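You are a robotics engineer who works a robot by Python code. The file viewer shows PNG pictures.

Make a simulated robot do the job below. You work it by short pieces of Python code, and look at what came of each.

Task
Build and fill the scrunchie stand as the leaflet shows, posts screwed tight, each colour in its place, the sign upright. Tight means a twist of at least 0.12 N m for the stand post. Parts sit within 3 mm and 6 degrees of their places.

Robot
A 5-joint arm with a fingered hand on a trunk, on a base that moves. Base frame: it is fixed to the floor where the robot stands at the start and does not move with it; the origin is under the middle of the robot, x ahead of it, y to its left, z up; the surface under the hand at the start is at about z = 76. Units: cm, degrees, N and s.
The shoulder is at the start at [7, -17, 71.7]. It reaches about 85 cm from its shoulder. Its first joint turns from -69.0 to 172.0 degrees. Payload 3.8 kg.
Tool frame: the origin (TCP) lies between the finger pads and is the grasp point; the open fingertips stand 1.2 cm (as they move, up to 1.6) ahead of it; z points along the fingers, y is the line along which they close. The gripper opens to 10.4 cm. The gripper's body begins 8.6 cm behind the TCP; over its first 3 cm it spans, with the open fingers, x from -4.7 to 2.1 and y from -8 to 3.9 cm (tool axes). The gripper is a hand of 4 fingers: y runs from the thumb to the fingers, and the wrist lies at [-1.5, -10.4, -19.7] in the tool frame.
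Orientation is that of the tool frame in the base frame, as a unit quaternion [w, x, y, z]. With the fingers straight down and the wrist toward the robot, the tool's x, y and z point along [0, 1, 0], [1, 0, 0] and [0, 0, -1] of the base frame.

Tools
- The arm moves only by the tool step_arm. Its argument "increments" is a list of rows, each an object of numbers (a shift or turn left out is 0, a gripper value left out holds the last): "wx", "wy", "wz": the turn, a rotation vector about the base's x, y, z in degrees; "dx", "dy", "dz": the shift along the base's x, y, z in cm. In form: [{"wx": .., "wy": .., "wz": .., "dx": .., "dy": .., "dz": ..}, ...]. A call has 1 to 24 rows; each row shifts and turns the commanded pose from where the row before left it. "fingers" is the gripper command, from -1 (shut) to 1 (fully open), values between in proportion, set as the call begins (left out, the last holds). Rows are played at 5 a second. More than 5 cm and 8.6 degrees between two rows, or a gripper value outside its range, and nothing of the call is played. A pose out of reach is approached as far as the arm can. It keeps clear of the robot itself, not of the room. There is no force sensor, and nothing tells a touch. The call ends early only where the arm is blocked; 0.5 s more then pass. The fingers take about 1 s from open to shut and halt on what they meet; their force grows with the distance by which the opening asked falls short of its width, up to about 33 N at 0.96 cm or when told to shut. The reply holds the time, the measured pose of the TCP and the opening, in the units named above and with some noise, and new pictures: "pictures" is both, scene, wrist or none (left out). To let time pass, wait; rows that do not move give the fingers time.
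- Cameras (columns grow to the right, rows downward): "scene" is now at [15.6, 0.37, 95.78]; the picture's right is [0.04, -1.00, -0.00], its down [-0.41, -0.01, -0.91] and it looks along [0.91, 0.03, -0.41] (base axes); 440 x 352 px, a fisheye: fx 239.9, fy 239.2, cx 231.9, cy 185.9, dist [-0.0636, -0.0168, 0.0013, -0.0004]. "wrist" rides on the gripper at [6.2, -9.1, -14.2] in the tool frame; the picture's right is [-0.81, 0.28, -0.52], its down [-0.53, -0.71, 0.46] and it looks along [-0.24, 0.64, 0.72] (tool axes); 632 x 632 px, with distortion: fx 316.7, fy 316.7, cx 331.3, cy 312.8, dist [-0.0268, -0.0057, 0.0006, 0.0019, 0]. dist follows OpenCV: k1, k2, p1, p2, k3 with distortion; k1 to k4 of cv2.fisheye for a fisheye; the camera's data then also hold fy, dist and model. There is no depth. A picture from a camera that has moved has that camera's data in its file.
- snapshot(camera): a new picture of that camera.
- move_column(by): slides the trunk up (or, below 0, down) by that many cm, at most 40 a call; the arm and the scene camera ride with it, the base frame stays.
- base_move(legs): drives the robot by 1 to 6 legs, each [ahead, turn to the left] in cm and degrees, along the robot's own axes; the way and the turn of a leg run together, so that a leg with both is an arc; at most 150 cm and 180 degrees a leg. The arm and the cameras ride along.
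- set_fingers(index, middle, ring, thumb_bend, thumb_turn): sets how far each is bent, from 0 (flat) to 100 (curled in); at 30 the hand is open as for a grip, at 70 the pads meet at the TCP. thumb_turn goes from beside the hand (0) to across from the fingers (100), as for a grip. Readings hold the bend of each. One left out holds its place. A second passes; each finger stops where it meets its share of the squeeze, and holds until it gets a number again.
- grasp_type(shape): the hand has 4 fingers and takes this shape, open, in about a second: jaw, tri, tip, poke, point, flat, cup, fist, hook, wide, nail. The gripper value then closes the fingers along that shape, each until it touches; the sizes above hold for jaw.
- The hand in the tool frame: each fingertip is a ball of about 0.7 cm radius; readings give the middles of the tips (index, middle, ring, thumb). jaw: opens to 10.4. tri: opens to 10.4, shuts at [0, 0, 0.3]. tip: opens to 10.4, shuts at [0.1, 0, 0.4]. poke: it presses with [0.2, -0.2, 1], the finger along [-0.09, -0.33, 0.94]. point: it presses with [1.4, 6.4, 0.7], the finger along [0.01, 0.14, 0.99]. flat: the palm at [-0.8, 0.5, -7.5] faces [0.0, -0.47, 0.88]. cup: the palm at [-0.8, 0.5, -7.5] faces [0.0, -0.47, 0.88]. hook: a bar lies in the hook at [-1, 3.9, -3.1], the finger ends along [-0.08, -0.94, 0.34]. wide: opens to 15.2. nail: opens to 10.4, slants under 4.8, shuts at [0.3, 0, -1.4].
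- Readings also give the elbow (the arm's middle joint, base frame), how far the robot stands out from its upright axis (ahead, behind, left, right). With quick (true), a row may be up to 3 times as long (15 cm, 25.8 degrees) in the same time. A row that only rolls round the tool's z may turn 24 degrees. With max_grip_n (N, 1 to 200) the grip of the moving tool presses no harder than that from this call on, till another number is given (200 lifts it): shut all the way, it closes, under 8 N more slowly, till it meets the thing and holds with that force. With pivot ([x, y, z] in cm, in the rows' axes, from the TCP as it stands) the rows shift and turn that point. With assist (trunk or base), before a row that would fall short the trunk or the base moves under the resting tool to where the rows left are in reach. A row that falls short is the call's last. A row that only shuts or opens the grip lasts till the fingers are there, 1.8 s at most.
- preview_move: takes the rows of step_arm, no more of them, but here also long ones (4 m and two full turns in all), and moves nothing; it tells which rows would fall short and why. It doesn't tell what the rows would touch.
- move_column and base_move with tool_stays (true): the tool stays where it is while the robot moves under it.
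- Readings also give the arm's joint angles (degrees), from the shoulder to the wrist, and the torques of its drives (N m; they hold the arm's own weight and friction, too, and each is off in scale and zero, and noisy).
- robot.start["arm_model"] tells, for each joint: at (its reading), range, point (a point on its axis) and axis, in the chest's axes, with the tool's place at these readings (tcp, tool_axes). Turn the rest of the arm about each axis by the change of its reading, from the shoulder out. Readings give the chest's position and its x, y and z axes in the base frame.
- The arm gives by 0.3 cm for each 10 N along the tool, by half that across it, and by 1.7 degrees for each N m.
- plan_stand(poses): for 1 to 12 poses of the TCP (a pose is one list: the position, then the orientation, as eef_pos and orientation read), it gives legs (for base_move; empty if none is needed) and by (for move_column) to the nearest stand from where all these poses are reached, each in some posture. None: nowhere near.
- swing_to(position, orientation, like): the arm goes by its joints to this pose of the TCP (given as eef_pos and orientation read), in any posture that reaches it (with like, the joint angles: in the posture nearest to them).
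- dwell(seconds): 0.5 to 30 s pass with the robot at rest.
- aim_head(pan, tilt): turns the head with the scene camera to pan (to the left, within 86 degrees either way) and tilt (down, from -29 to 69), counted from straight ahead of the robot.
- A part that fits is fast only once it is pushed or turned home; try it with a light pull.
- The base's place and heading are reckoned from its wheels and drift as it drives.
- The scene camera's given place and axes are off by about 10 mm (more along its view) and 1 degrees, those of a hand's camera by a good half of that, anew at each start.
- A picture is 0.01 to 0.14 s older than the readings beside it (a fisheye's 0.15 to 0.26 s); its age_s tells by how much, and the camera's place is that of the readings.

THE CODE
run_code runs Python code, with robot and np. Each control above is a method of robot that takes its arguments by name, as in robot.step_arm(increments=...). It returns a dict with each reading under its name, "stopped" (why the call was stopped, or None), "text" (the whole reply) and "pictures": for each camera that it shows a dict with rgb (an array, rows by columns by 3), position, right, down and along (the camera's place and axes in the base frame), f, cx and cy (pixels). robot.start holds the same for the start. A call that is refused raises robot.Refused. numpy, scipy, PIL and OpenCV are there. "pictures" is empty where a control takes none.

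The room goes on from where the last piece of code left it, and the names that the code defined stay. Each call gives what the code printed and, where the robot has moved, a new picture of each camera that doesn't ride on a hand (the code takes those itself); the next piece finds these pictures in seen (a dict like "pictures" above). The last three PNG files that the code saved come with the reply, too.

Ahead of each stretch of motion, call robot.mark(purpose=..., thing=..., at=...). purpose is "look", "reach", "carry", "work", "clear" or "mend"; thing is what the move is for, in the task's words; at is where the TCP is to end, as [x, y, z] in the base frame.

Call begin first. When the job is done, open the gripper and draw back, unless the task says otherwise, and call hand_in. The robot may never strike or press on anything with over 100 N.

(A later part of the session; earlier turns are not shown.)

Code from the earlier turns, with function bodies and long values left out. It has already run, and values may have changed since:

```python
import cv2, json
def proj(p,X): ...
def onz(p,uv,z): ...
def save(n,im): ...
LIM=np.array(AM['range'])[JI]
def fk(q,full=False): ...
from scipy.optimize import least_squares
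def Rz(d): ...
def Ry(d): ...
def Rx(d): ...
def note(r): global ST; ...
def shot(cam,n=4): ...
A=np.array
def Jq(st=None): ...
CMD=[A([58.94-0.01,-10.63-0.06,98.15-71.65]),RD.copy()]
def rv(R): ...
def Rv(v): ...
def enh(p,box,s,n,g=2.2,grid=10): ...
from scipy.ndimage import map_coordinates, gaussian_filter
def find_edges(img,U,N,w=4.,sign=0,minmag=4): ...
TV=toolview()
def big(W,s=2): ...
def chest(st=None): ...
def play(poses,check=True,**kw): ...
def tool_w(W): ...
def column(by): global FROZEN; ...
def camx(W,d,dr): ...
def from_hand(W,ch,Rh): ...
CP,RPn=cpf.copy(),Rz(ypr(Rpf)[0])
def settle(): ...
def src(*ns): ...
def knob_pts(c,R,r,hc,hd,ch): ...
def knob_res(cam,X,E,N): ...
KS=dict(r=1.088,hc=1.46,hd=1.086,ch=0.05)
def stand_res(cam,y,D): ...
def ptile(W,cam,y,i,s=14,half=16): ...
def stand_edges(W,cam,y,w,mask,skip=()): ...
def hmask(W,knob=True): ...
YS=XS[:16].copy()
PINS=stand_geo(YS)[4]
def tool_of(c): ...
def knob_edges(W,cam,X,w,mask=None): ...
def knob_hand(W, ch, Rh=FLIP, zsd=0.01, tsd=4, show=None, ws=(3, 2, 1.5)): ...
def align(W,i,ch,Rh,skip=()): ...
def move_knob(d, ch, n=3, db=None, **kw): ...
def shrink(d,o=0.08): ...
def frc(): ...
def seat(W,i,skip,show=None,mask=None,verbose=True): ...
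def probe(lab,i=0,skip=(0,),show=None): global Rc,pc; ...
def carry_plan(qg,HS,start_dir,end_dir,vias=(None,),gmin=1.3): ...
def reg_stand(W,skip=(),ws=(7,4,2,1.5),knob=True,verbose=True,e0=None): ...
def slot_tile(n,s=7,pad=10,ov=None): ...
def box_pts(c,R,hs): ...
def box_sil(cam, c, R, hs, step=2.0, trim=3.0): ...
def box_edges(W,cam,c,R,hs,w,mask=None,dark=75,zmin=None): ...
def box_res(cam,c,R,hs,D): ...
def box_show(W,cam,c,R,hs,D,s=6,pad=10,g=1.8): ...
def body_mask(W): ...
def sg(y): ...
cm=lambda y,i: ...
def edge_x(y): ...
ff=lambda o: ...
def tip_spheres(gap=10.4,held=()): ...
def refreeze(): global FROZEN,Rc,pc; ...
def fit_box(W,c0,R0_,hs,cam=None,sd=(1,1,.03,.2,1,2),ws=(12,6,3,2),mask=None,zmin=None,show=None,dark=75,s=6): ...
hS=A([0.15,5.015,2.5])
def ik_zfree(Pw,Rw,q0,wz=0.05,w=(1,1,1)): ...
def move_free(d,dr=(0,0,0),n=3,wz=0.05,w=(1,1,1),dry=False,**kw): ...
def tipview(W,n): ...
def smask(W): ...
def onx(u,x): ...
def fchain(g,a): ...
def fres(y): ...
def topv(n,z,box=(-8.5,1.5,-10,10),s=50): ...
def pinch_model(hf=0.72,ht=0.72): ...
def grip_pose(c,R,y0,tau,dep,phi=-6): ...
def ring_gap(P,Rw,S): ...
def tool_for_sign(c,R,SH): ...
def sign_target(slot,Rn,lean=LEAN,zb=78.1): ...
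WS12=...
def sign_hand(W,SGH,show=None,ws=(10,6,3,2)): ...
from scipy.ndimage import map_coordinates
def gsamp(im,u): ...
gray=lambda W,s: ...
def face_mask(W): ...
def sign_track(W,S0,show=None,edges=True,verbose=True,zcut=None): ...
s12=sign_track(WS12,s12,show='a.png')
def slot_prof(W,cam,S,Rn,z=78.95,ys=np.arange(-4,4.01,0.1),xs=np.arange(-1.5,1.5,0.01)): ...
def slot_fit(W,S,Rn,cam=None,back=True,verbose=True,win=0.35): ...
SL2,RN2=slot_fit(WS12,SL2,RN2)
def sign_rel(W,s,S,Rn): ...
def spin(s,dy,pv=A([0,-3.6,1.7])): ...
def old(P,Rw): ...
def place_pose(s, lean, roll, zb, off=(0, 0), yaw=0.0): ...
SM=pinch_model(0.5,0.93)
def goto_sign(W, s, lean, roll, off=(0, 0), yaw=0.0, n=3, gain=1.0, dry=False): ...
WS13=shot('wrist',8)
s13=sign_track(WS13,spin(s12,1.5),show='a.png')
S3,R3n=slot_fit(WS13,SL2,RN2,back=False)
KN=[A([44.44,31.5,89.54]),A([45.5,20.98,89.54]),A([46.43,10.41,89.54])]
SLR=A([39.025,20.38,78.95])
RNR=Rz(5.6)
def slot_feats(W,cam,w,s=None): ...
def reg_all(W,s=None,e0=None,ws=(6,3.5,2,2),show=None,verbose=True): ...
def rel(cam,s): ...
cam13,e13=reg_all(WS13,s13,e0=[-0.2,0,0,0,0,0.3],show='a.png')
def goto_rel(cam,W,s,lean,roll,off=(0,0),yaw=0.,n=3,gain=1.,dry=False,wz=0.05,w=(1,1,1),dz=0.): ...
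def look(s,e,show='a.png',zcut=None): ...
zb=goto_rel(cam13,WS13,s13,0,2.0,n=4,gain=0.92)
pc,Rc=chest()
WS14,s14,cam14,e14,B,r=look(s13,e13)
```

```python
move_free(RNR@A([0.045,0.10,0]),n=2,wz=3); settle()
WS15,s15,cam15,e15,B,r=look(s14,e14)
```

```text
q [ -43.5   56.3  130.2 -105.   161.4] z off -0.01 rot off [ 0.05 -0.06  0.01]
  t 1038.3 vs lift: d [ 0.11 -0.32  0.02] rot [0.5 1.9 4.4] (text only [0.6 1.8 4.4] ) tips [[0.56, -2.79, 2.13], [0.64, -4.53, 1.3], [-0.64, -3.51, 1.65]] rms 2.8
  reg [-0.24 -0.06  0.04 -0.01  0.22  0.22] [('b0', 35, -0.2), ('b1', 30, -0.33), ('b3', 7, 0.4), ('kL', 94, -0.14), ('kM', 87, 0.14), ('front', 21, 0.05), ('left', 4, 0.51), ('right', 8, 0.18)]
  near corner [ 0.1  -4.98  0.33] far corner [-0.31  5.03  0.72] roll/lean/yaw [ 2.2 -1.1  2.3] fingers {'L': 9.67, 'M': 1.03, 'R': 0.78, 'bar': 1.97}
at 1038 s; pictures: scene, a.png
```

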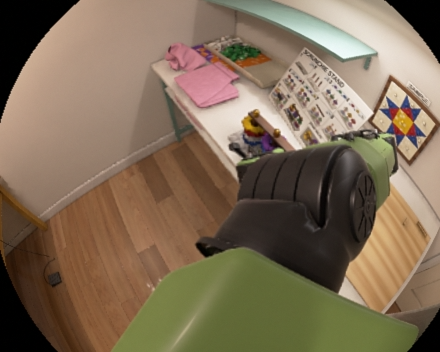

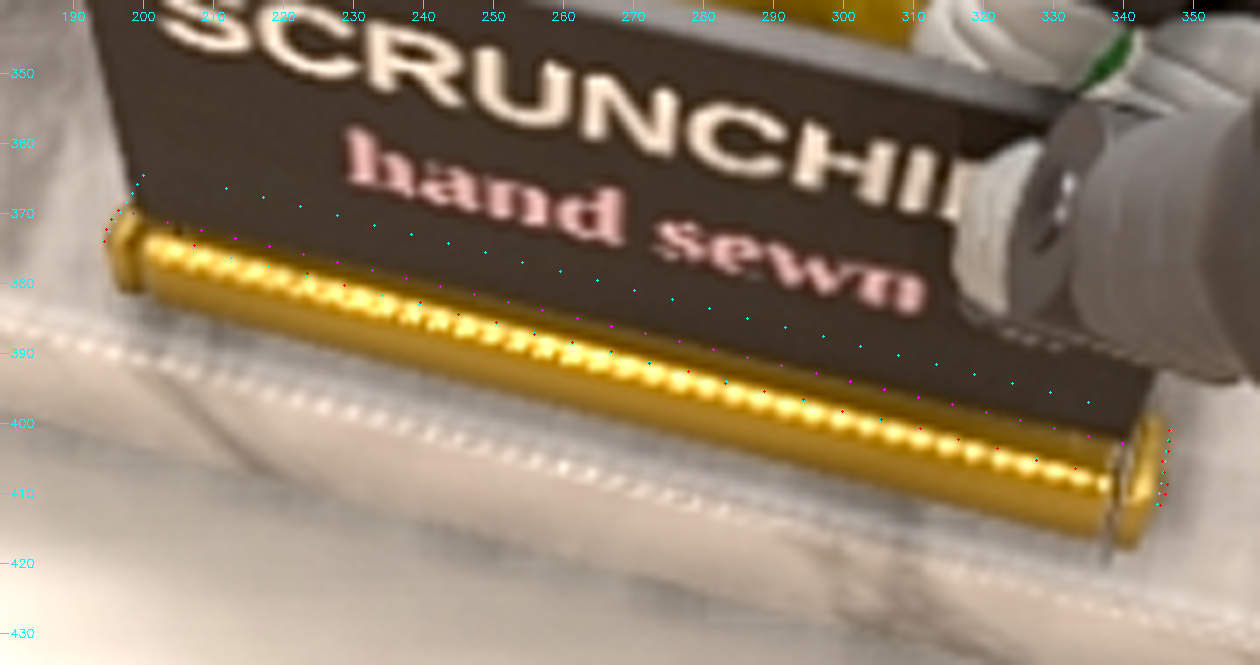

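```python
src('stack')
seq=[]
for i in range(10):
    r_=note(robot.dwell(seconds=0.5)); W=shot('wrist',1); seq.append(W)
s=s15
for W in seq: s=sign_track(W,s,edges=False); 
print([w['st']['fingertips'][0] for w in seq])
```

```text
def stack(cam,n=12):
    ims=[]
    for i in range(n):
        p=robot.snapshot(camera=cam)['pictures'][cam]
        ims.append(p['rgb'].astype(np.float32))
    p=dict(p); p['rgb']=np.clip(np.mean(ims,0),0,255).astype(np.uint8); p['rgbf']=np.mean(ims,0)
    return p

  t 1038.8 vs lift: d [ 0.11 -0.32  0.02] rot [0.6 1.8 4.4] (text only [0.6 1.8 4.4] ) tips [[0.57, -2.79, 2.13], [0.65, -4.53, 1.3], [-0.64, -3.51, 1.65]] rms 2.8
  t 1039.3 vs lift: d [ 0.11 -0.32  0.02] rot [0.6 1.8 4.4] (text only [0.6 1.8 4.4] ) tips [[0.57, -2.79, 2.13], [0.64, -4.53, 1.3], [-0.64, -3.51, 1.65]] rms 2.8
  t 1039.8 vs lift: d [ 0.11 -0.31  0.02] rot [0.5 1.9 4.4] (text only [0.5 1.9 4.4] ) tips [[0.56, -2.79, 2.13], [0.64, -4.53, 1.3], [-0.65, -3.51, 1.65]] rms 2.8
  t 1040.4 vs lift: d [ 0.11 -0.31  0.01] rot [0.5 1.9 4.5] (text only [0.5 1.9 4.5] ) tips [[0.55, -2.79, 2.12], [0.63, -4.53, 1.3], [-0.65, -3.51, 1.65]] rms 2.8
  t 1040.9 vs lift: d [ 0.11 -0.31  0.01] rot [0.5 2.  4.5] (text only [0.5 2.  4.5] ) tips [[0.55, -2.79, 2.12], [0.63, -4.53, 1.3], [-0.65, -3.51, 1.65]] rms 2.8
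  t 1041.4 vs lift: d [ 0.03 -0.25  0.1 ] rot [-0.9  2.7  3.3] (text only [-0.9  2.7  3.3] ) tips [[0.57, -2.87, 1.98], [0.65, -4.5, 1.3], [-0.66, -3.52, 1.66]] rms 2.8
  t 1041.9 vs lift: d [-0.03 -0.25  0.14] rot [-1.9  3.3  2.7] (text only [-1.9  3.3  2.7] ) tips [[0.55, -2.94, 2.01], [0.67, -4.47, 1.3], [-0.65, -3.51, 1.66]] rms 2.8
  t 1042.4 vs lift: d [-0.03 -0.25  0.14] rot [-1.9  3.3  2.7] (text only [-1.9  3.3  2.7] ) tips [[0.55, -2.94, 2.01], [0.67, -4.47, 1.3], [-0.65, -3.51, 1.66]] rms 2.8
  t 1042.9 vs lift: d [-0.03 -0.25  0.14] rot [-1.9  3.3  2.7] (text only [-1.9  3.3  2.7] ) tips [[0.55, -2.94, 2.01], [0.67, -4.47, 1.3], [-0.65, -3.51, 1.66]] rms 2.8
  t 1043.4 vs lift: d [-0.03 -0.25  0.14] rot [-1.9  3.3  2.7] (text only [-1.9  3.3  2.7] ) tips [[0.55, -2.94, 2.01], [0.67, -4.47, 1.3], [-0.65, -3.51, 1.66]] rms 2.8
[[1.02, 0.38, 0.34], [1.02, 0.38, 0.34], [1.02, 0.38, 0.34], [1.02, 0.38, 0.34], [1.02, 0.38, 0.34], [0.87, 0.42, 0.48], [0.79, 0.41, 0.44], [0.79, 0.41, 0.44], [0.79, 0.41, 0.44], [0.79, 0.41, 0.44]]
at 1043 s; pictures: scene
```

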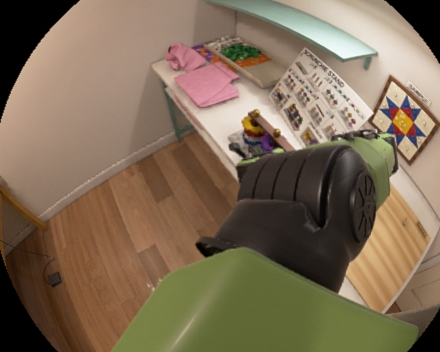

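```python
WS16,s16,cam16,e16,B,r=look(s,e15); print(ST['t'])
```

```text
t 1043.4 vs lift: d [-0.04 -0.25  0.14] rot [-1.9  3.5  2.7] (text only [-1.9  3.3  2.7] ) tips [[0.54, -2.94, 2.01], [0.67, -4.47, 1.31], [-0.66, -3.51, 1.66]] rms 2.9
  reg [-0.29 -0.02  0.   -0.06  0.07  0.12] [('b0', 37, -0.16), ('b1', 30, -0.36), ('b3', 7, 0.37), ('kL', 94, -0.15), ('kM', 89, 0.15), ('front', 8, 0.04), ('left', 6, 0.19), ('right', 4, 0.59)]
  near corner [-0.04 -5.17  0.36] far corner [-0.13  4.86  0.33] roll/lean/yaw [-0.2  0.4  0.5] fingers {'L': 9.66, 'M': 1.04, 'R': 0.8, 'bar': 2.0}
1043.4
at 1043 s; pictures: a.png
```

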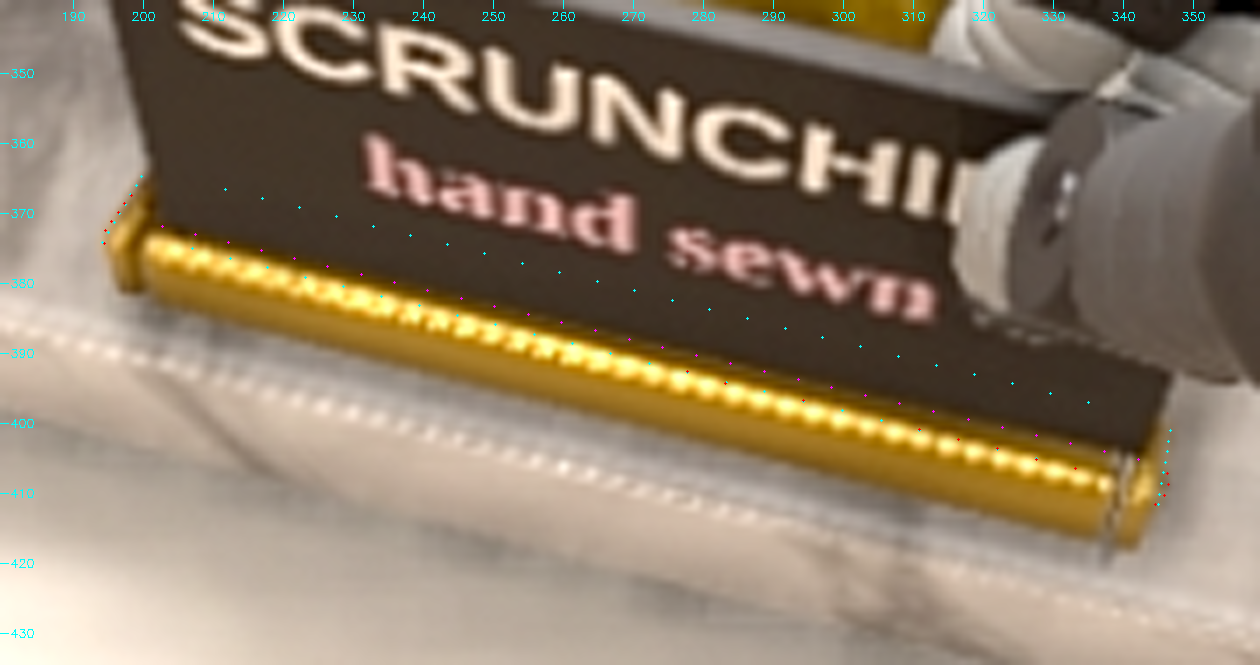

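```python
zb=goto_rel(cam16,WS16,s16,0,3.5,off=(0.0,0.15),dry=True,wz=0.3,w=(1,1,1))
zb=goto_rel(cam16,WS16,s16,0,3.5,off=(0.0,0.15),n=3,gain=0.9,wz=0.05) if zb>0.2 else None; print(zb)
if zb is not None:
    column(0.22-zb); pc,Rc=chest(); print(frc(),ST['fingertips'])
    WS17,s17,cam17,e17,B,r=look(s16,e16)
```

```text
move [0.02 0.02 0.07] [ 3.7 -0.1 -0.5]
  q [ -46.3   60.   133.4 -106.5  167.9] z off 1.8 rot off [-0.09  0.1  -0.01]
  move [0.02 0.02 0.07] [ 3.7 -0.1 -0.5]
  q [ -46.1   59.8  133.3 -106.5  167.3] z off 1.72 rot off [-0.  0. -0.]
2.08141016585634
[-1.1  0.4  2.8] [[0.79, 0.41, 0.44], [-0.89, 0.61, 0.44], [-2.58, -0.38, -6.68], [0.07, -0.76, 0.36]]
  t 1045.3 vs lift: d [-0.03 -0.25  0.14] rot [-1.9  3.3  2.7] (text only [-1.9  3.3  2.7] ) tips [[0.55, -2.94, 2.01], [0.68, -4.47, 1.3], [-0.65, -3.51, 1.66]] rms 2.8
  reg [-0.23 -0.1   0.01 -0.05  0.24  0.26] [('b0', 37, -0.11), ('b1', 31, -0.39), ('b3', 7, 0.17), ('kL', 91, -0.07), ('kM', 92, 0.13), ('front', 24, -0.01), ('left', 5, 0.12), ('right', 8, -0.37)]
  near corner [ 0.04 -4.95  0.36] far corner [0.03 5.07 0.87] roll/lean/yaw [ 2.9 -0.3  0. ] fingers {'L': 9.67, 'M': 1.13, 'R': 0.66, 'bar': 2.0}
at 1045 s; pictures: scene, a.png
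```

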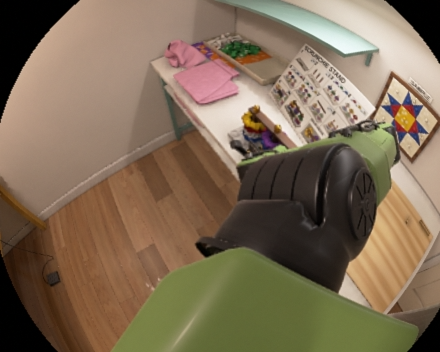

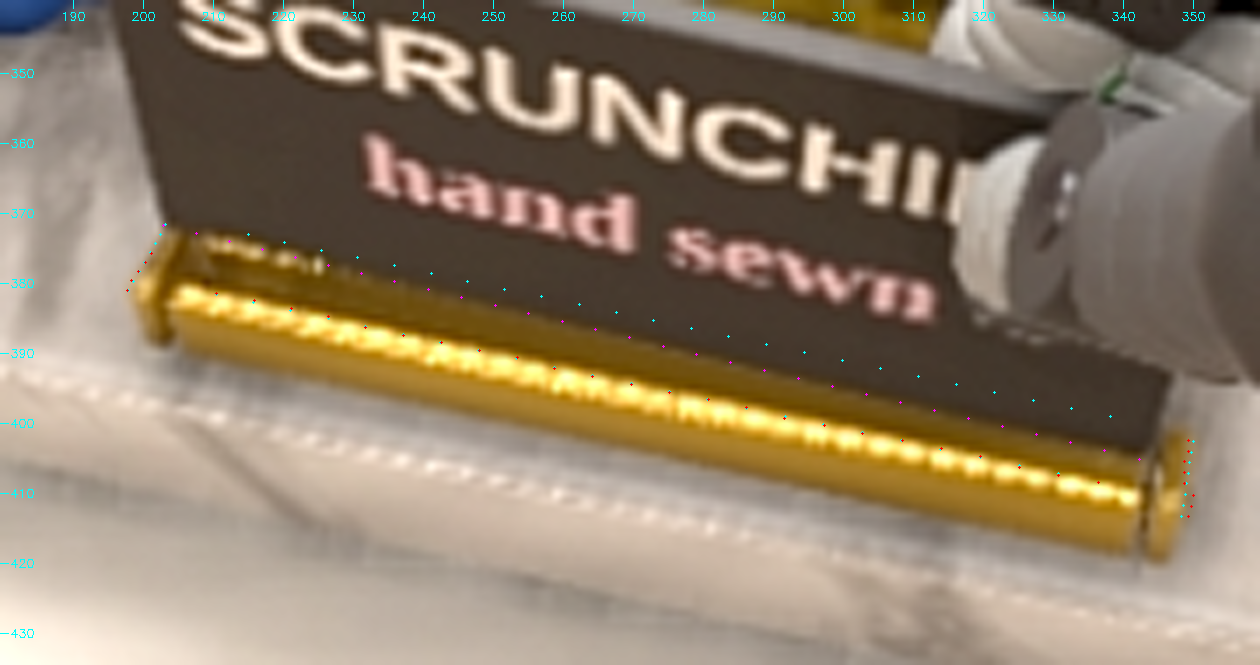

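```python
robot.mark(purpose='work',thing='slide the sign into the slot',at=[39.4,16.7,82.6])
column(-0.75); pc,Rc=chest(); print(frc(),ST['fingertips'])
WS18,s18,cam18,e18,B,r=look(s17,e17,zcut=-1.5)
```

```text
[-3.7  0.3  4.7] [[0.94, 0.36, 0.4], [-0.86, 0.44, 0.26], [-2.58, -0.38, -6.68], [0.21, -0.75, 0.26]]
  t 1046.2 vs lift: d [ 0.08 -0.12 -0.01] rot [-5.4  3.2  1.2] (text only [-5.5  3.3  1.2] ) tips [[0.47, -2.95, 1.73], [0.5, -4.59, 0.98], [-0.66, -3.57, 1.4]] rms 2.7
  reg [-0.12 -0.06 -0.02  0.04  0.37  0.23] [('b0', 38, -0.28), ('b1', 32, -0.36), ('b3', 7, 0.42), ('kL', 94, -0.15), ('kM', 90, 0.13), ('front', 20, 0.01), ('left', 7, -0.03), ('right', 4, -0.0)]
  near corner [-0.04 -5.03  0.17] far corner [0.23 5.   0.12] roll/lean/yaw [-0.3 -0.2 -1.6] fingers {'L': 9.66, 'M': 1.13, 'R': 0.53, 'bar': 2.11}
at 1046 s; pictures: scene, a.png
```

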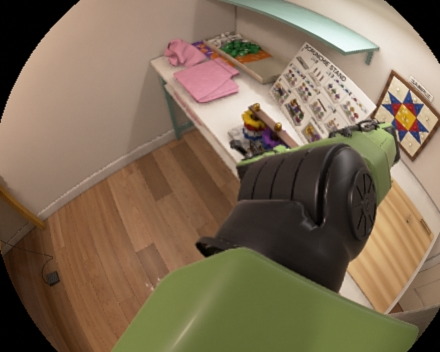

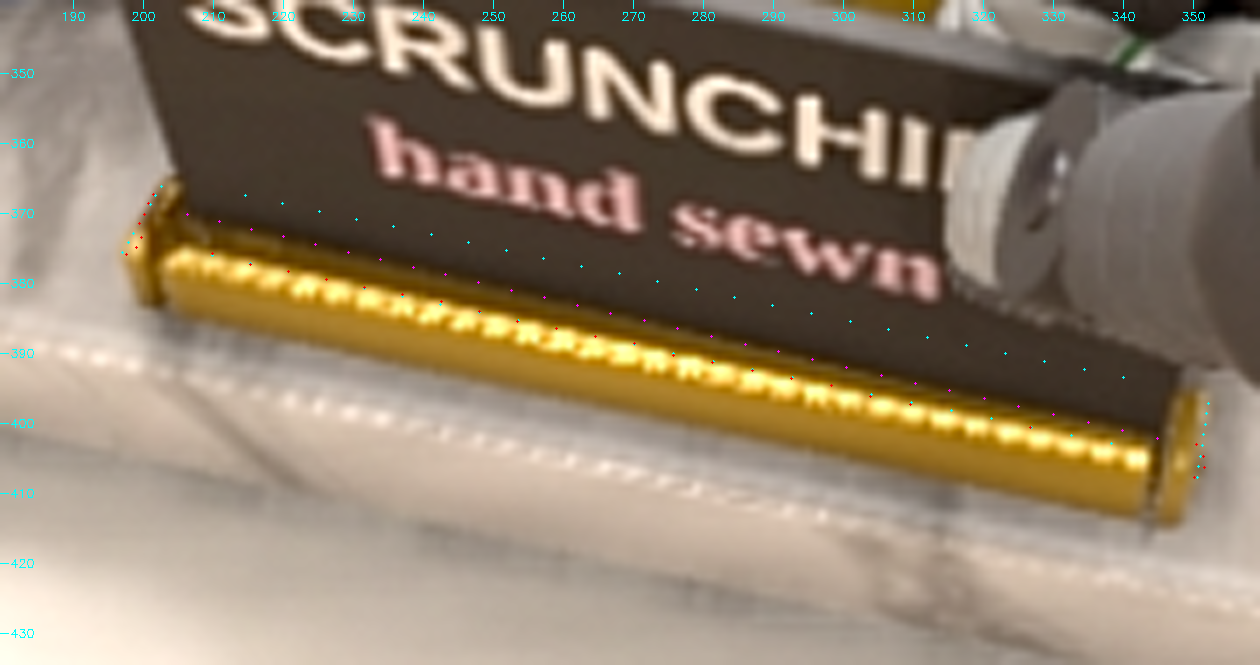

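```python
def rel(cam,s,bias=0.145):
    pt,Rt=tool_of(cam); c,R=pt+Rt@s[0],Rt@s[1]; B=[]
    for y_ in (-5.015,5.015):
        X=c+R@A([0,y_,-2.5]); v=X-cam['position']; B.append(RNR.T@(X-v*bias/v[2]-SLR))
    r=np.degrees(rv(RNR.T@R)); print('  near corner',B[0].round(2),'far corner',B[1].round(2),'roll/lean/yaw',r.round(1),'fingers',ring_gap(pt,Rt,SM)); return B,r
rel(cam17,s17); rel(cam18,s18)
column(0.42); pc,Rc=chest(); print(frc(),ST['fingertips'])
WS19,s19,cam19,e19,B,r=look(s18,e18)
```

```text
near corner [ 0.13 -4.95  0.22] far corner [0.12 5.14 0.72] roll/lean/yaw [ 2.9 -0.3  0. ] fingers {'L': 9.67, 'M': 1.13, 'R': 0.66, 'bar': 2.0}
  near corner [ 0.05 -5.04  0.03] far corner [ 0.33  5.07 -0.02] roll/lean/yaw [-0.3 -0.2 -1.6] fingers {'L': 9.66, 'M': 1.13, 'R': 0.53, 'bar': 2.11}
[-0.5  0.6  1.6] [[0.94, 0.36, 0.4], [-0.86, 0.44, 0.26], [-2.58, -0.38, -6.68], [0.21, -0.75, 0.26]]
  t 1046.9 vs lift: d [ 0.07 -0.17  0.  ] rot [-4.9  3.1  1.9] (text only [-4.9  3.1  2. ] ) tips [[0.48, -2.93, 1.78], [0.49, -4.58, 1.04], [-0.66, -3.54, 1.45]] rms 2.7
  reg [-0.22 -0.1   0.05  0.05  0.12  0.16] [('b0', 38, -0.19), ('b1', 32, -0.22), ('b3', 7, 0.31), ('kL', 91, -0.12), ('kM', 90, 0.12), ('front', 24, 0.05), ('left', 5, 0.44), ('right', 5, 0.41)]
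  near corner [ 0.11 -4.99  0.25] far corner [0.25 5.11 0.25] roll/lean/yaw [ 0.  -0.5 -0.8] fingers {'L': 9.62, 'M': 1.1, 'R': 0.62, 'bar': 2.06}
at 1047 s; pictures: scene, a.png
```

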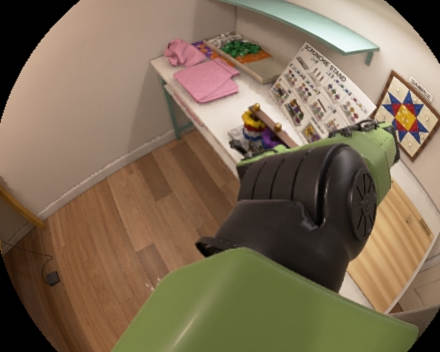

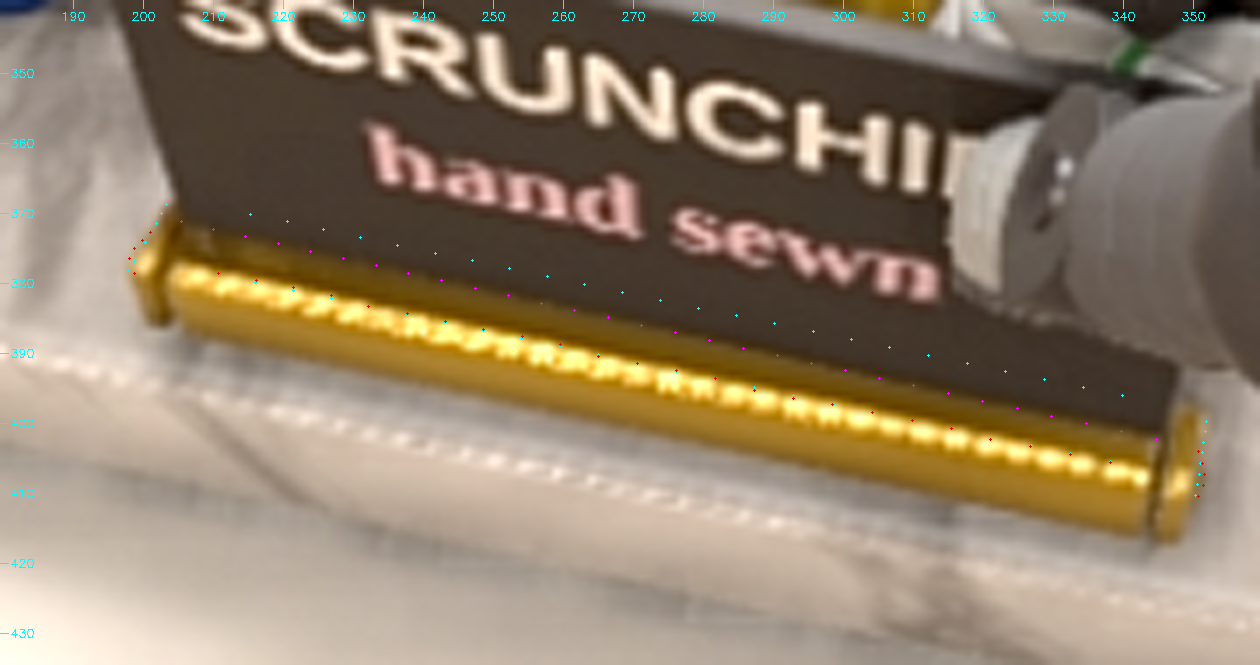

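```python
def nudge(s,dn,df,dy,dz=0.,droll=0.,n=2,dry=False):
    # wanted changes of the two bottom corners in the slot's frame
    pc,Rc=chest(); q0=ik_zfree(pc+Rc@CMD[0],Rc@CMD[1],Jq(),wz=3)[0]; C=A([s[0]+s[1]@A([0,y_,-2.5]) for y_ in (-5.015,5.015)]); p0,R0_=fk(q0); M=RN2.T@Rc
    def ch(q): p,R=fk(q); return ((p-p0)+C@(R-R0_).T)@M.T,np.degrees(M@rv(R@R0_.T))
    def res(q):
        d,r=ch(q); return np.r_[(d[0,0]-dn)*50,(d[1,0]-df)*50,(d[:,1].mean()-dy)*50,(d[0,2]-dz)*20,(r[0]-droll)*1.0,r[1]*0.5,np.maximum(q-LIM[:,1]+2,0)*5,np.maximum(LIM[:,0]+2-q,0)*5]
    q=least_squares(res,q0,x_scale=1.).x; d,r=ch(q); print('  q',q.round(1),'corners',d.round(2).tolist(),'rot',r.round(2)); p,R=fk(q)
    if not dry: return play([(CMD[0]+(p-p0)*f,Rv(rv(R@R0_.T)*f)@CMD[1]) for f in np.linspace(0,1,n+1)])
nudge(s19,-0.07,-0.2,-0.03); settle()
WS20,s20,cam20,e20,B,r=look(s19,e19); print(ST['fingertips'])
```

```text
q [ -46.8   60.4  133.5 -105.8  167.7] corners [[-0.07, -0.03, 0.0], [-0.2, -0.03, -0.0]] rot [-0.03  0.17  0.74]
  t 1048.0 vs lift: d [ 0.04 -0.22 -0.  ] rot [-4.7  3.   2.9] (text only [-4.7  2.9  2.8] ) tips [[0.45, -2.94, 1.7], [0.51, -4.57, 1.01], [-0.61, -3.66, 1.45]] rms 3.0
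  reg [-0.33  0.   -0.17 -0.05  0.14  0.19] [('b0', 37, -0.22), ('b1', 32, -0.23), ('b3', 7, 0.12), ('kL', 92, -0.16), ('kM', 89, 0.05), ('front', 18, -0.0), ('left', 3, 0.45), ('right', 5, 0.76)]
  near corner [ 0.07 -5.03  0.27] far corner [-0.08  5.07  0.36] roll/lean/yaw [ 0.5 -0.4  0.8] fingers {'L': 9.69, 'M': 1.16, 'R': 0.61, 'bar': 2.08}
[[0.87, 0.32, 0.47], [-0.88, 0.48, 0.32], [-2.58, -0.38, -6.68], [0.07, -0.68, 0.22]]
at 1048 s; pictures: scene, a.png
```

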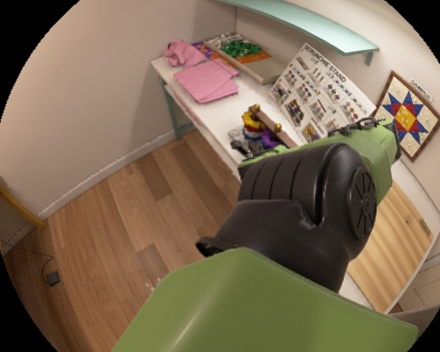

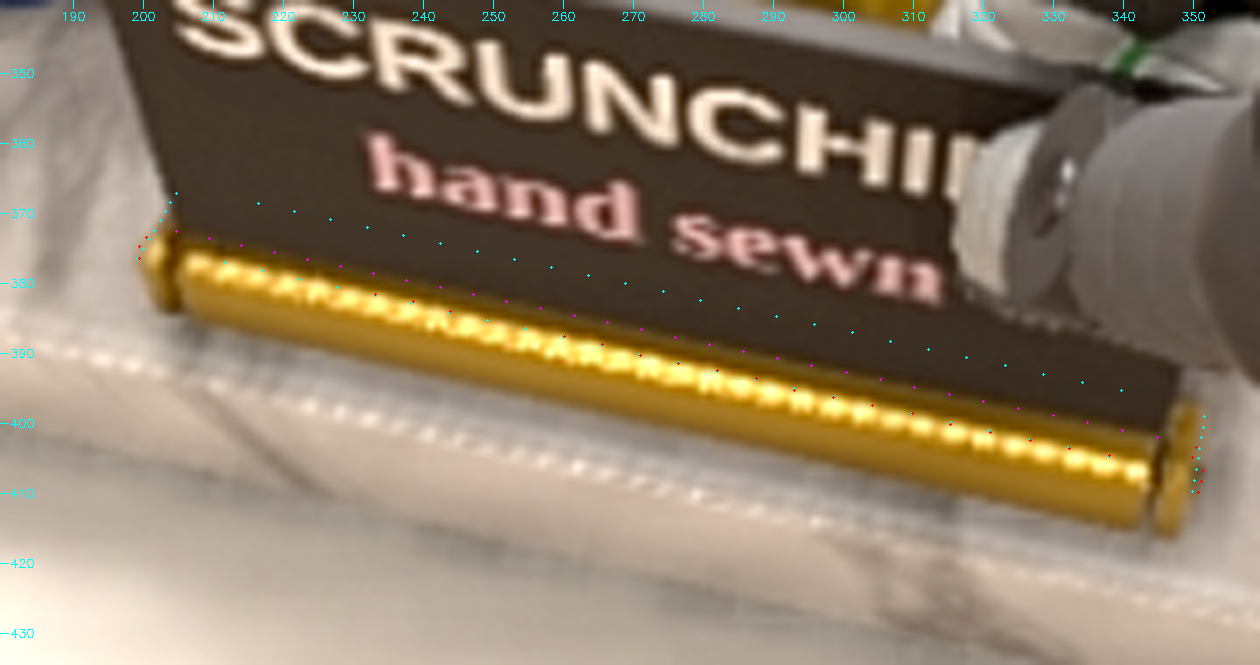

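```python
column(-0.52); pc,Rc=chest(); print(frc(),ST['fingertips'])
WS21,s21,cam21,e21,B,r=look(s20,e20,zcut=-1.5)
```

```text
[-6.3 -0.7  7.8] [[0.87, 0.4, 0.42], [-0.83, 0.59, 0.44], [-2.58, -0.38, -6.68], [0.07, -0.68, 0.22]]
  t 1048.6 vs lift: d [ 0.06 -0.17 -0.01] rot [-5.6  1.8  2.7] (text only [-5.6  1.9  2.7] ) tips [[0.53, -3.0, 1.68], [0.63, -4.49, 0.84], [-0.61, -3.69, 1.39]] rms 2.7
  reg [-0.33  0.03 -0.03 -0.15  0.21 -0.25] [('b0', 39, -0.35), ('b1', 32, -0.24), ('b3', 7, 0.3), ('kL', 93, -0.14), ('kM', 89, 0.12), ('left', 2, -0.11)]
  near corner [-0.16 -5.    0.08] far corner [-0.18  5.11 -0.  ] roll/lean/yaw [-0.5 -1.4  0.1] fingers {'L': 9.74, 'M': 1.31, 'R': 0.81, 'bar': 2.4}
at 1049 s; pictures: scene, a.png
```

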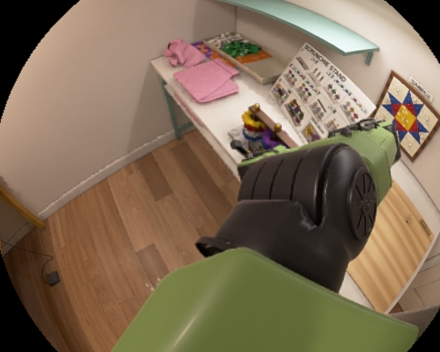

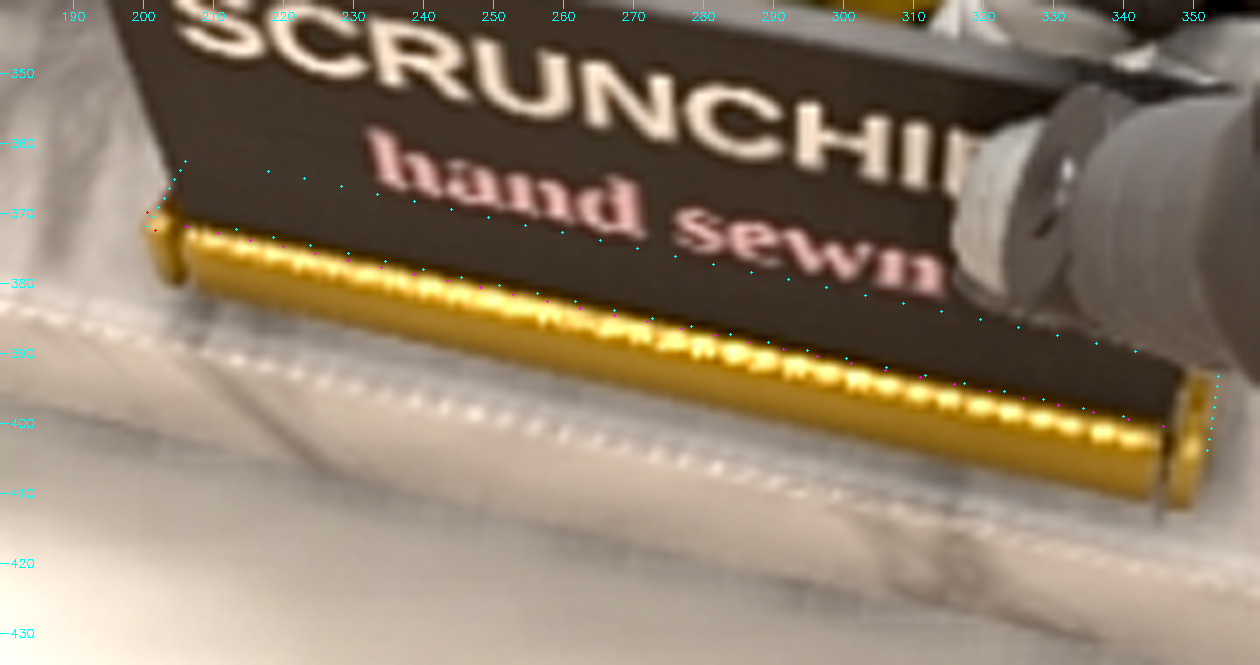

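```python
def lk2(Wa,Wb,pts,guess,win=15):
    g=lambda W:np.clip((W['rgbf'].mean(2)-gaussian_filter(W['rgbf'].mean(2),8))*3+128,0,255).astype(np.uint8)
    u,st,er=cv2.calcOpticalFlowPyrLK(g(Wa),g(Wb),pts.astype(np.float32),guess.astype(np.float32).copy(),winSize=(win,win),maxLevel=1,flags=cv2.OPTFLOW_USE_INITIAL_FLOW,criteria=(3,50,0.002)); return u,st[:,0]>0
# marble texture points in the reference view
ref,cref=WS19,cam19; mm=np.zeros((632,632),np.uint8)
for poly in ([[-7.4,15.5],[-4.5,15.5],[-5.5,6.3],[-7.4,6.3]],[[-7.5,-6.3],[-5.5,-6.3],[-5.5,-15.5],[-7.5,-15.5]],[[-7.5,5],[-7.15,5],[-7.15,-5],[-7.5,-5]]):
    P=PINS[1]+np.c_[A(poly),np.zeros(4)]@RPn.T; P[:,2]=78.1; cv2.fillPoly(mm,[proj(cref,P).round().astype(np.int32)],1)
mm[cv2.dilate(body_mask(ref),np.ones((15,15),np.uint8))>0]=0
FM=cv2.goodFeaturesToTrack(np.clip(ref['rgbf'].mean(2),0,255).astype(np.uint8),150,0.01,5,mask=mm)[:,0]; XM=onz(cref,FM,78.1); print(len(FM))
def reg_tr(W,e0,show=False):
    e=A(e0,float); sd=A([.25,.25,.1,.12,.12,.4]); m=body_mask(W); cam=camx(W,e[:3],e[3:]); u,ok=lk2(ref,W,FM,proj(cam,XM)); KX=[knob_pts(k,np.eye(3),**KS) for k in KN[:2]]
    for w in (4,2):
        cam=camx(W,e[:3],e[3:]); Dk=[knob_edges(W,cam,X,w,m) for X in KX]; Db=stand_edges(W,cam,YS,w,m,(0,1,2))
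        def parts(y): c=camx(W,y[:3],y[3:]); return [(proj(c,XM)-u)[ok].ravel()]+[0.4*knob_res(c,X,E[o],N[o]) for X,(E,N,o) in zip(KX,Dk)]+[0.4*r for r in stand_res(c,YS,Db)]
        e=least_squares(lambda y:np.r_[np.concatenate(parts(y))/0.25,y/sd],e,loss='soft_l1').x
    print('  regtr',e.round(2),'mad',np.median(abs(parts(e)[0])).round(2),'tcp',(RNR.T@(tool_of(camx(W,e[:3],e[3:]))[0]-SLR)).round(2)); return camx(W,e[:3],e[3:]),e
T=[]
for W,s,e in ((WS17,s17,e17),(WS18,s18,e18),(WS19,s19,e19),(WS20,s20,e20),(WS21,s21,e20)):
    cam,_=reg_tr(W,e); rel(cam,s)
    if W is not WS17: T.append(np.vstack([enh(W,(192,355,222,388),11,'tmp.png',g=1.6),enh(W,(328,386,358,419),11,'tmp.png',g=1.6)]))
save('a.png',np.hstack(T))
```

```text
84
  regtr [-0.21 -0.08  0.01 -0.02  0.3   0.22] mad 0.13 tcp [ 0.08 -3.94  4.92]
  near corner [ 0.13 -4.92  0.2 ] far corner [0.13 5.17 0.71] roll/lean/yaw [ 2.9 -0.3 -0. ] fingers {'L': 9.64, 'M': 1.1, 'R': 0.67, 'bar': 1.99}
  regtr [-0.11 -0.04 -0.06  0.01  0.3   0.24] mad 0.13 tcp [ 0.06 -3.92  4.23]
  near corner [ 0.09 -5.03  0.01] far corner [ 0.36  5.07 -0.05] roll/lean/yaw [-0.3 -0.3 -1.5] fingers {'L': 9.64, 'M': 1.1, 'R': 0.51, 'bar': 2.08}
  regtr [-0.21 -0.1   0.05  0.05  0.14  0.15] mad 0.0 tcp [ 0.04 -3.89  4.54]
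  near corner [ 0.1  -5.    0.25] far corner [0.25 5.11 0.25] roll/lean/yaw [ 0.  -0.5 -0.8] fingers {'L': 9.62, 'M': 1.1, 'R': 0.62, 'bar': 2.06}
  regtr [-0.28  0.01 -0.16 -0.03  0.25  0.22] mad 0.12 tcp [ 0.   -3.92  4.58]
  near corner [ 0.09 -5.01  0.25] far corner [-0.06  5.1   0.35] roll/lean/yaw [ 0.5 -0.3  0.9] fingers {'L': 9.66, 'M': 1.12, 'R': 0.59, 'bar': 2.04}
  regtr [-0.17 -0.12 -0.1   0.    0.2   0.26] mad 0.16 tcp [-0.16 -3.89  4.24]
  near corner [-0.   -5.01  0.02] far corner [-0.11  5.1  -0.04] roll/lean/yaw [-0.3 -1.4  0.6] fingers {'L': 9.7, 'M': 1.21, 'R': 0.66, 'bar': 2.25}
at 1049 s; pictures: tmp.png, a.png
```

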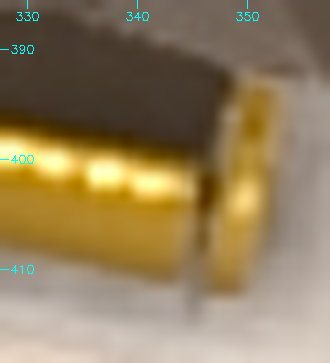

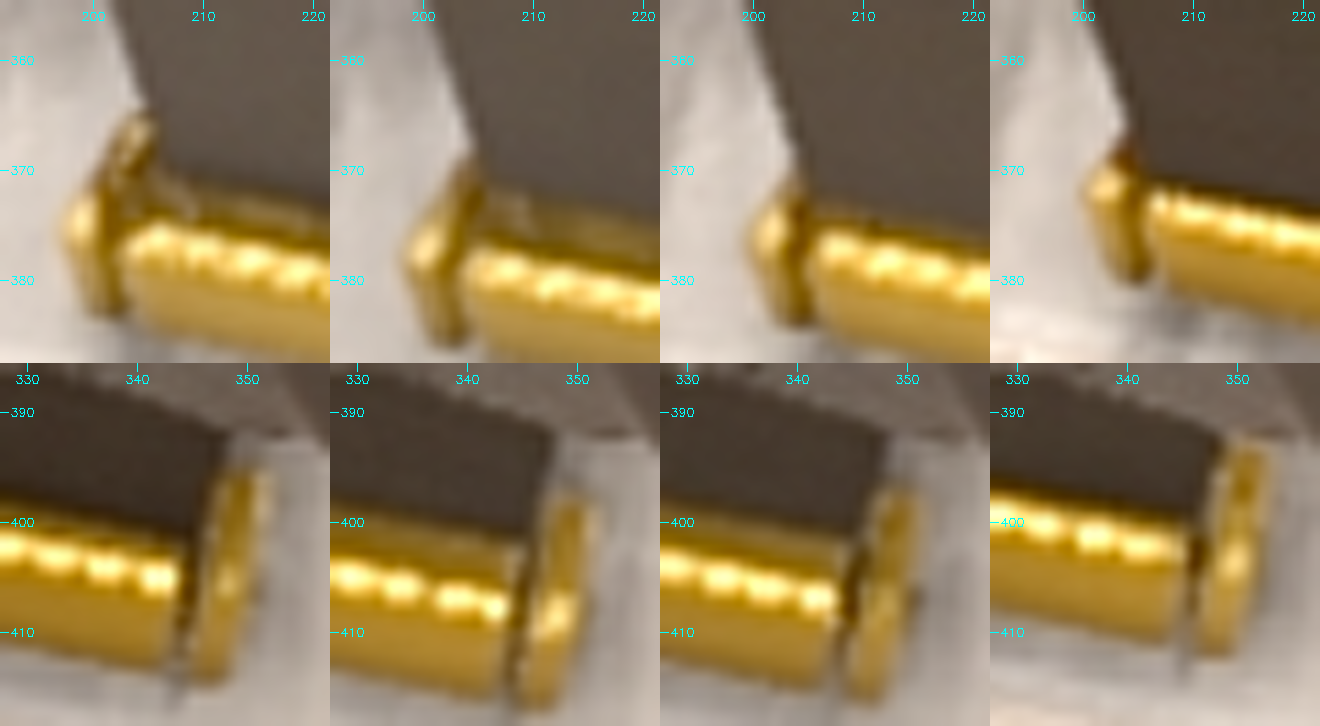

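```python
import inspect
W=shot('wrist',8); print(frc(), Jq().round(1))
s22=sign_track(W,s21,zcut=-1.5); cam22,e22=reg_tr(W,e21); rel(cam22,s22)
from PIL import Image
im=np.clip(W['rgbf'],0,255).astype(np.uint8)
Image.fromarray(im).resize((1264,1264),Image.LANCZOS).save('a.png')
U=proj(cam22,A([SLR+RNR@A([0,y,0]) for y in (-5.2,5.2)])); print(U)
x0,y0=(U.min(0)-30).astype(int); x1,y1=(U.max(0)+30).astype(int)
cr=im[max(y0,0):y1,max(x0,0):x1]; print(cr.shape)
Image.fromarray(cr).resize((cr.shape[1]*6,cr.shape[0]*6),Image.BICUBIC).save('b.png')
WS22=W
```

```text
[-6.3 -0.7  7.8] [ -47.    60.6  134.  -105.7  168.4]
  t 1048.6 vs lift: d [ 0.06 -0.17 -0.01] rot [-5.6  1.8  2.7] (text only [-5.6  1.9  2.7] ) tips [[0.53, -3.0, 1.68], [0.63, -4.49, 0.84], [-0.61, -3.69, 1.39]] rms 2.7
  regtr [-0.17 -0.11 -0.1  -0.    0.22  0.26] mad 0.16 tcp [-0.16 -3.89  4.24]
  near corner [-0.   -5.    0.02] far corner [-0.11  5.1  -0.04] roll/lean/yaw [-0.3 -1.4  0.6] fingers {'L': 9.7, 'M': 1.21, 'R': 0.66, 'bar': 2.25}
[[348.75941938 399.18763868]
 [206.29359789 368.33896967]]
(91, 202, 3)
at 1049 s; pictures: a.png, b.png
```

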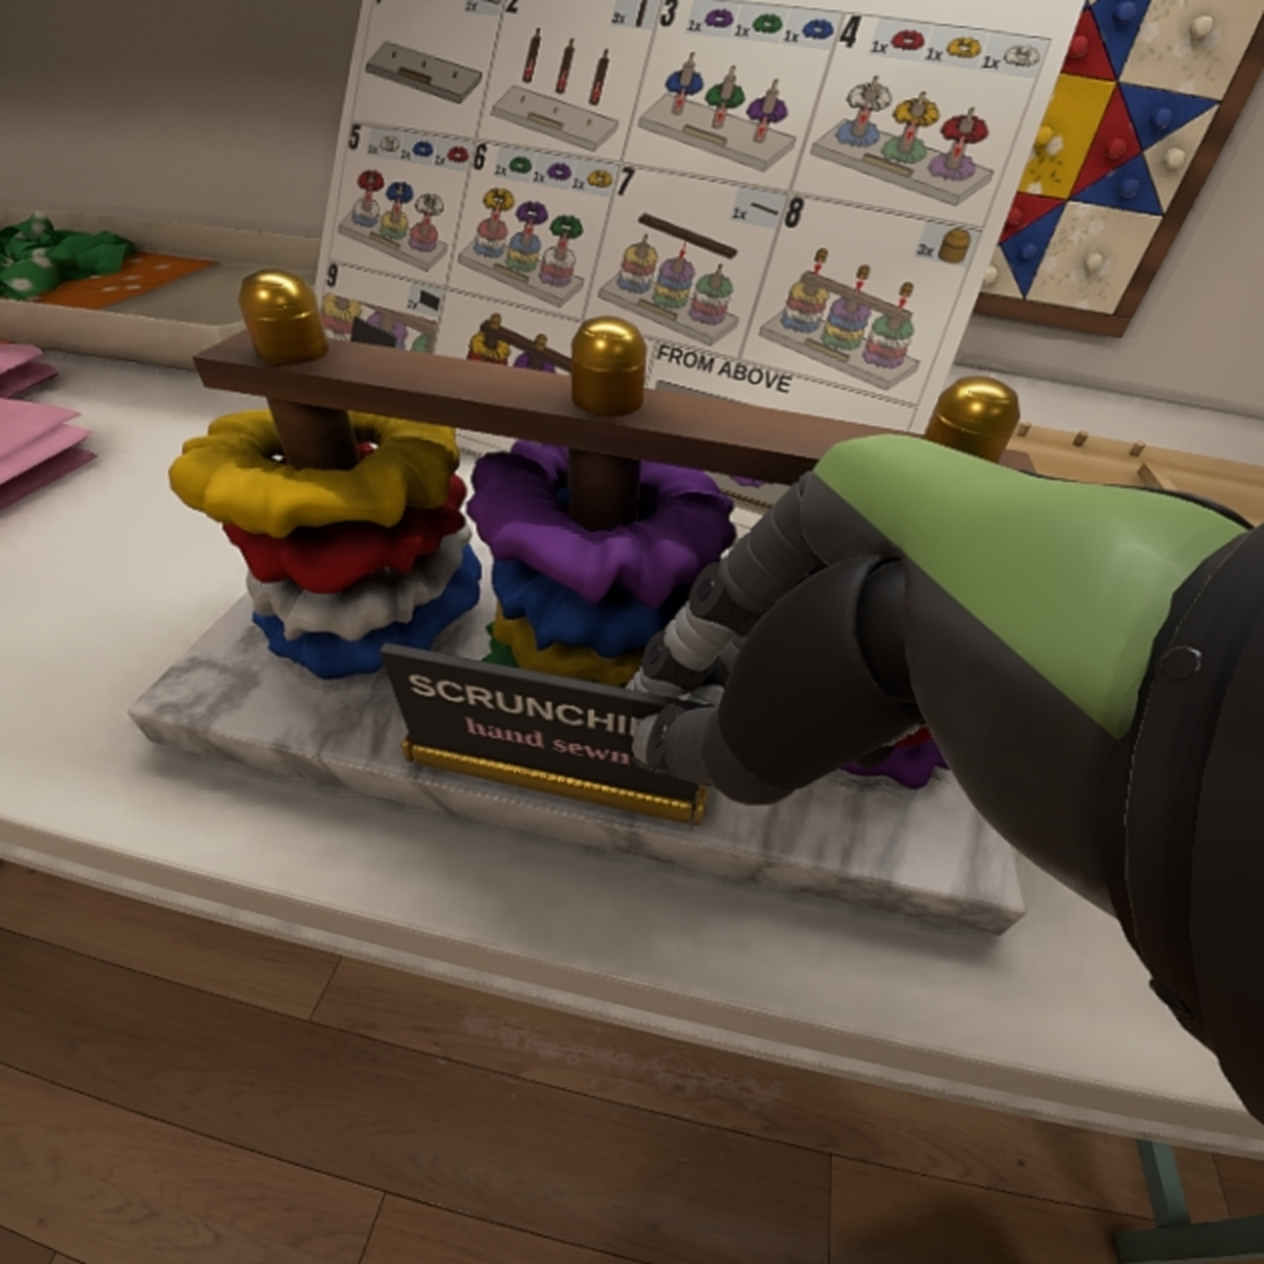

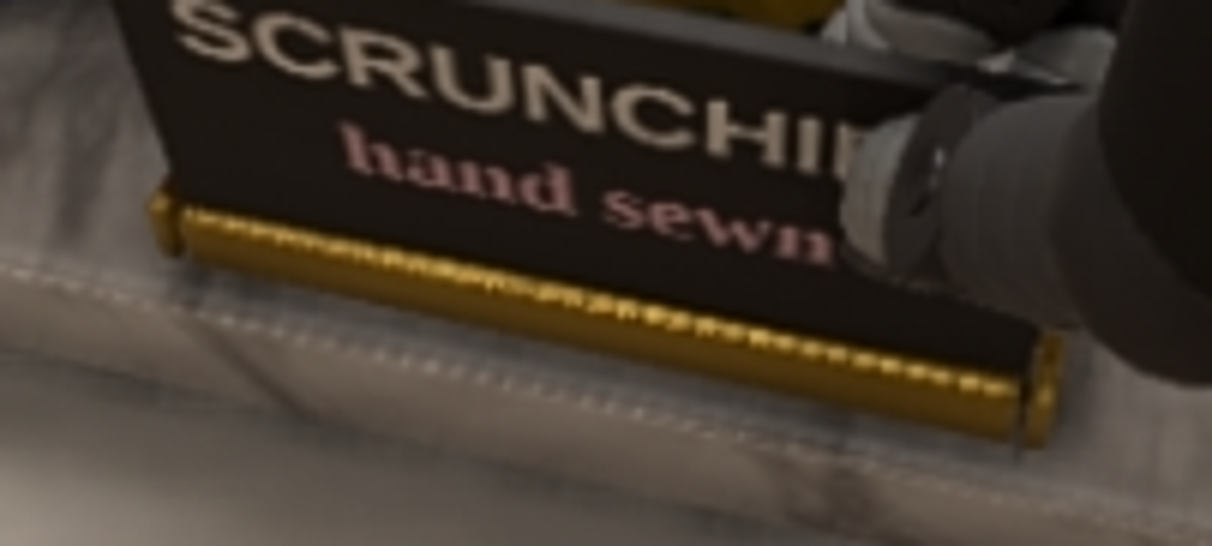

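```python
def rect(W,cam,xs,ys,z=0.):
    G=np.stack(np.meshgrid(xs,ys,indexing='ij'),-1).reshape(-1,2); X=SLR+np.c_[G,np.full(len(G),z)]@RNR.T; u=proj(cam,X)
    return np.stack([map_coordinates(W['rgbf'][...,c],[u[:,1],u[:,0]],order=3,mode='nearest') for c in range(3)],-1).reshape(len(xs),len(ys),3)
xs=np.arange(1.2,-2.0,-0.01); ys=np.arange(6,-6,-0.01)
CT={}
rows=[]
for i in (13,15,17,19,20,22):
    W=globals()['WS%d'%i]; print(i); cam,e=reg_tr(W,globals()['e%d'%i]); rel(cam,globals()['s%d'%i]); CT[i]=cam
    r=np.clip(rect(W,cam,xs,ys)*1.6,0,255).astype(np.uint8).copy()
    for x in (0.225,-0.225):
        k=int(round((1.2-x)/0.01)); r[k,::12]=(0,255,255)
    for y in (5.13,-5.13):
        k=int(round((6-y)/0.01)); r[::12,k]=(0,255,255)
    cv2.putText(r,str(i),(5,25),0,0.9,(255,255,255),2); rows.append(r)
Image.fromarray(np.vstack(rows[:3])).save('a.png'); Image.fromarray(np.vstack(rows[3:])).save('b.png')
```

```text
13
  regtr [-0.28 -0.    0.07 -0.02  0.11  0.3 ] mad 0.2 tcp [-0.01 -3.81  5.96]
  near corner [-0.14 -4.96  1.31] far corner [0.63 5.11 1.44] roll/lean/yaw [ 0.8  1.1 -4.4] fingers {'L': 9.61, 'M': 1.11, 'R': 1.29, 'bar': 1.92}
15
  regtr [-0.21 -0.04  0.05 -0.09  0.28  0.24] mad 0.13 tcp [ 0.04 -3.95  4.89]
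  near corner [ 0.19 -5.    0.19] far corner [-0.22  5.09  0.57] roll/lean/yaw [ 2.2 -1.1  2.3] fingers {'L': 9.66, 'M': 1.02, 'R': 0.77, 'bar': 1.96}
17
  regtr [-0.21 -0.08  0.01 -0.02  0.3   0.22] mad 0.13 tcp [ 0.08 -3.94  4.92]
  near corner [ 0.13 -4.92  0.2 ] far corner [0.13 5.17 0.71] roll/lean/yaw [ 2.9 -0.3 -0. ] fingers {'L': 9.64, 'M': 1.1, 'R': 0.67, 'bar': 1.99}
19
  regtr [-0.21 -0.1   0.05  0.05  0.14  0.15] mad 0.0 tcp [ 0.04 -3.89  4.54]
  near corner [ 0.1  -5.    0.25] far corner [0.25 5.11 0.25] roll/lean/yaw [ 0.  -0.5 -0.8] fingers {'L': 9.62, 'M': 1.1, 'R': 0.62, 'bar': 2.06}
20
  regtr [-0.28  0.01 -0.16 -0.03  0.25  0.22] mad 0.12 tcp [ 0.   -3.92  4.58]
  near corner [ 0.09 -5.01  0.25] far corner [-0.06  5.1   0.35] roll/lean/yaw [ 0.5 -0.3  0.9] fingers {'L': 9.66, 'M': 1.12, 'R': 0.59, 'bar': 2.04}
22
  regtr [-0.17 -0.11 -0.1  -0.    0.22  0.26] mad 0.16 tcp [-0.16 -3.89  4.24]
  near corner [-0.   -5.    0.02] far corner [-0.11  5.1  -0.04] roll/lean/yaw [-0.3 -1.4  0.6] fingers {'L': 9.7, 'M': 1.21, 'R': 0.66, 'bar': 2.25}
at 1049 s; pictures: a.png, b.png
```

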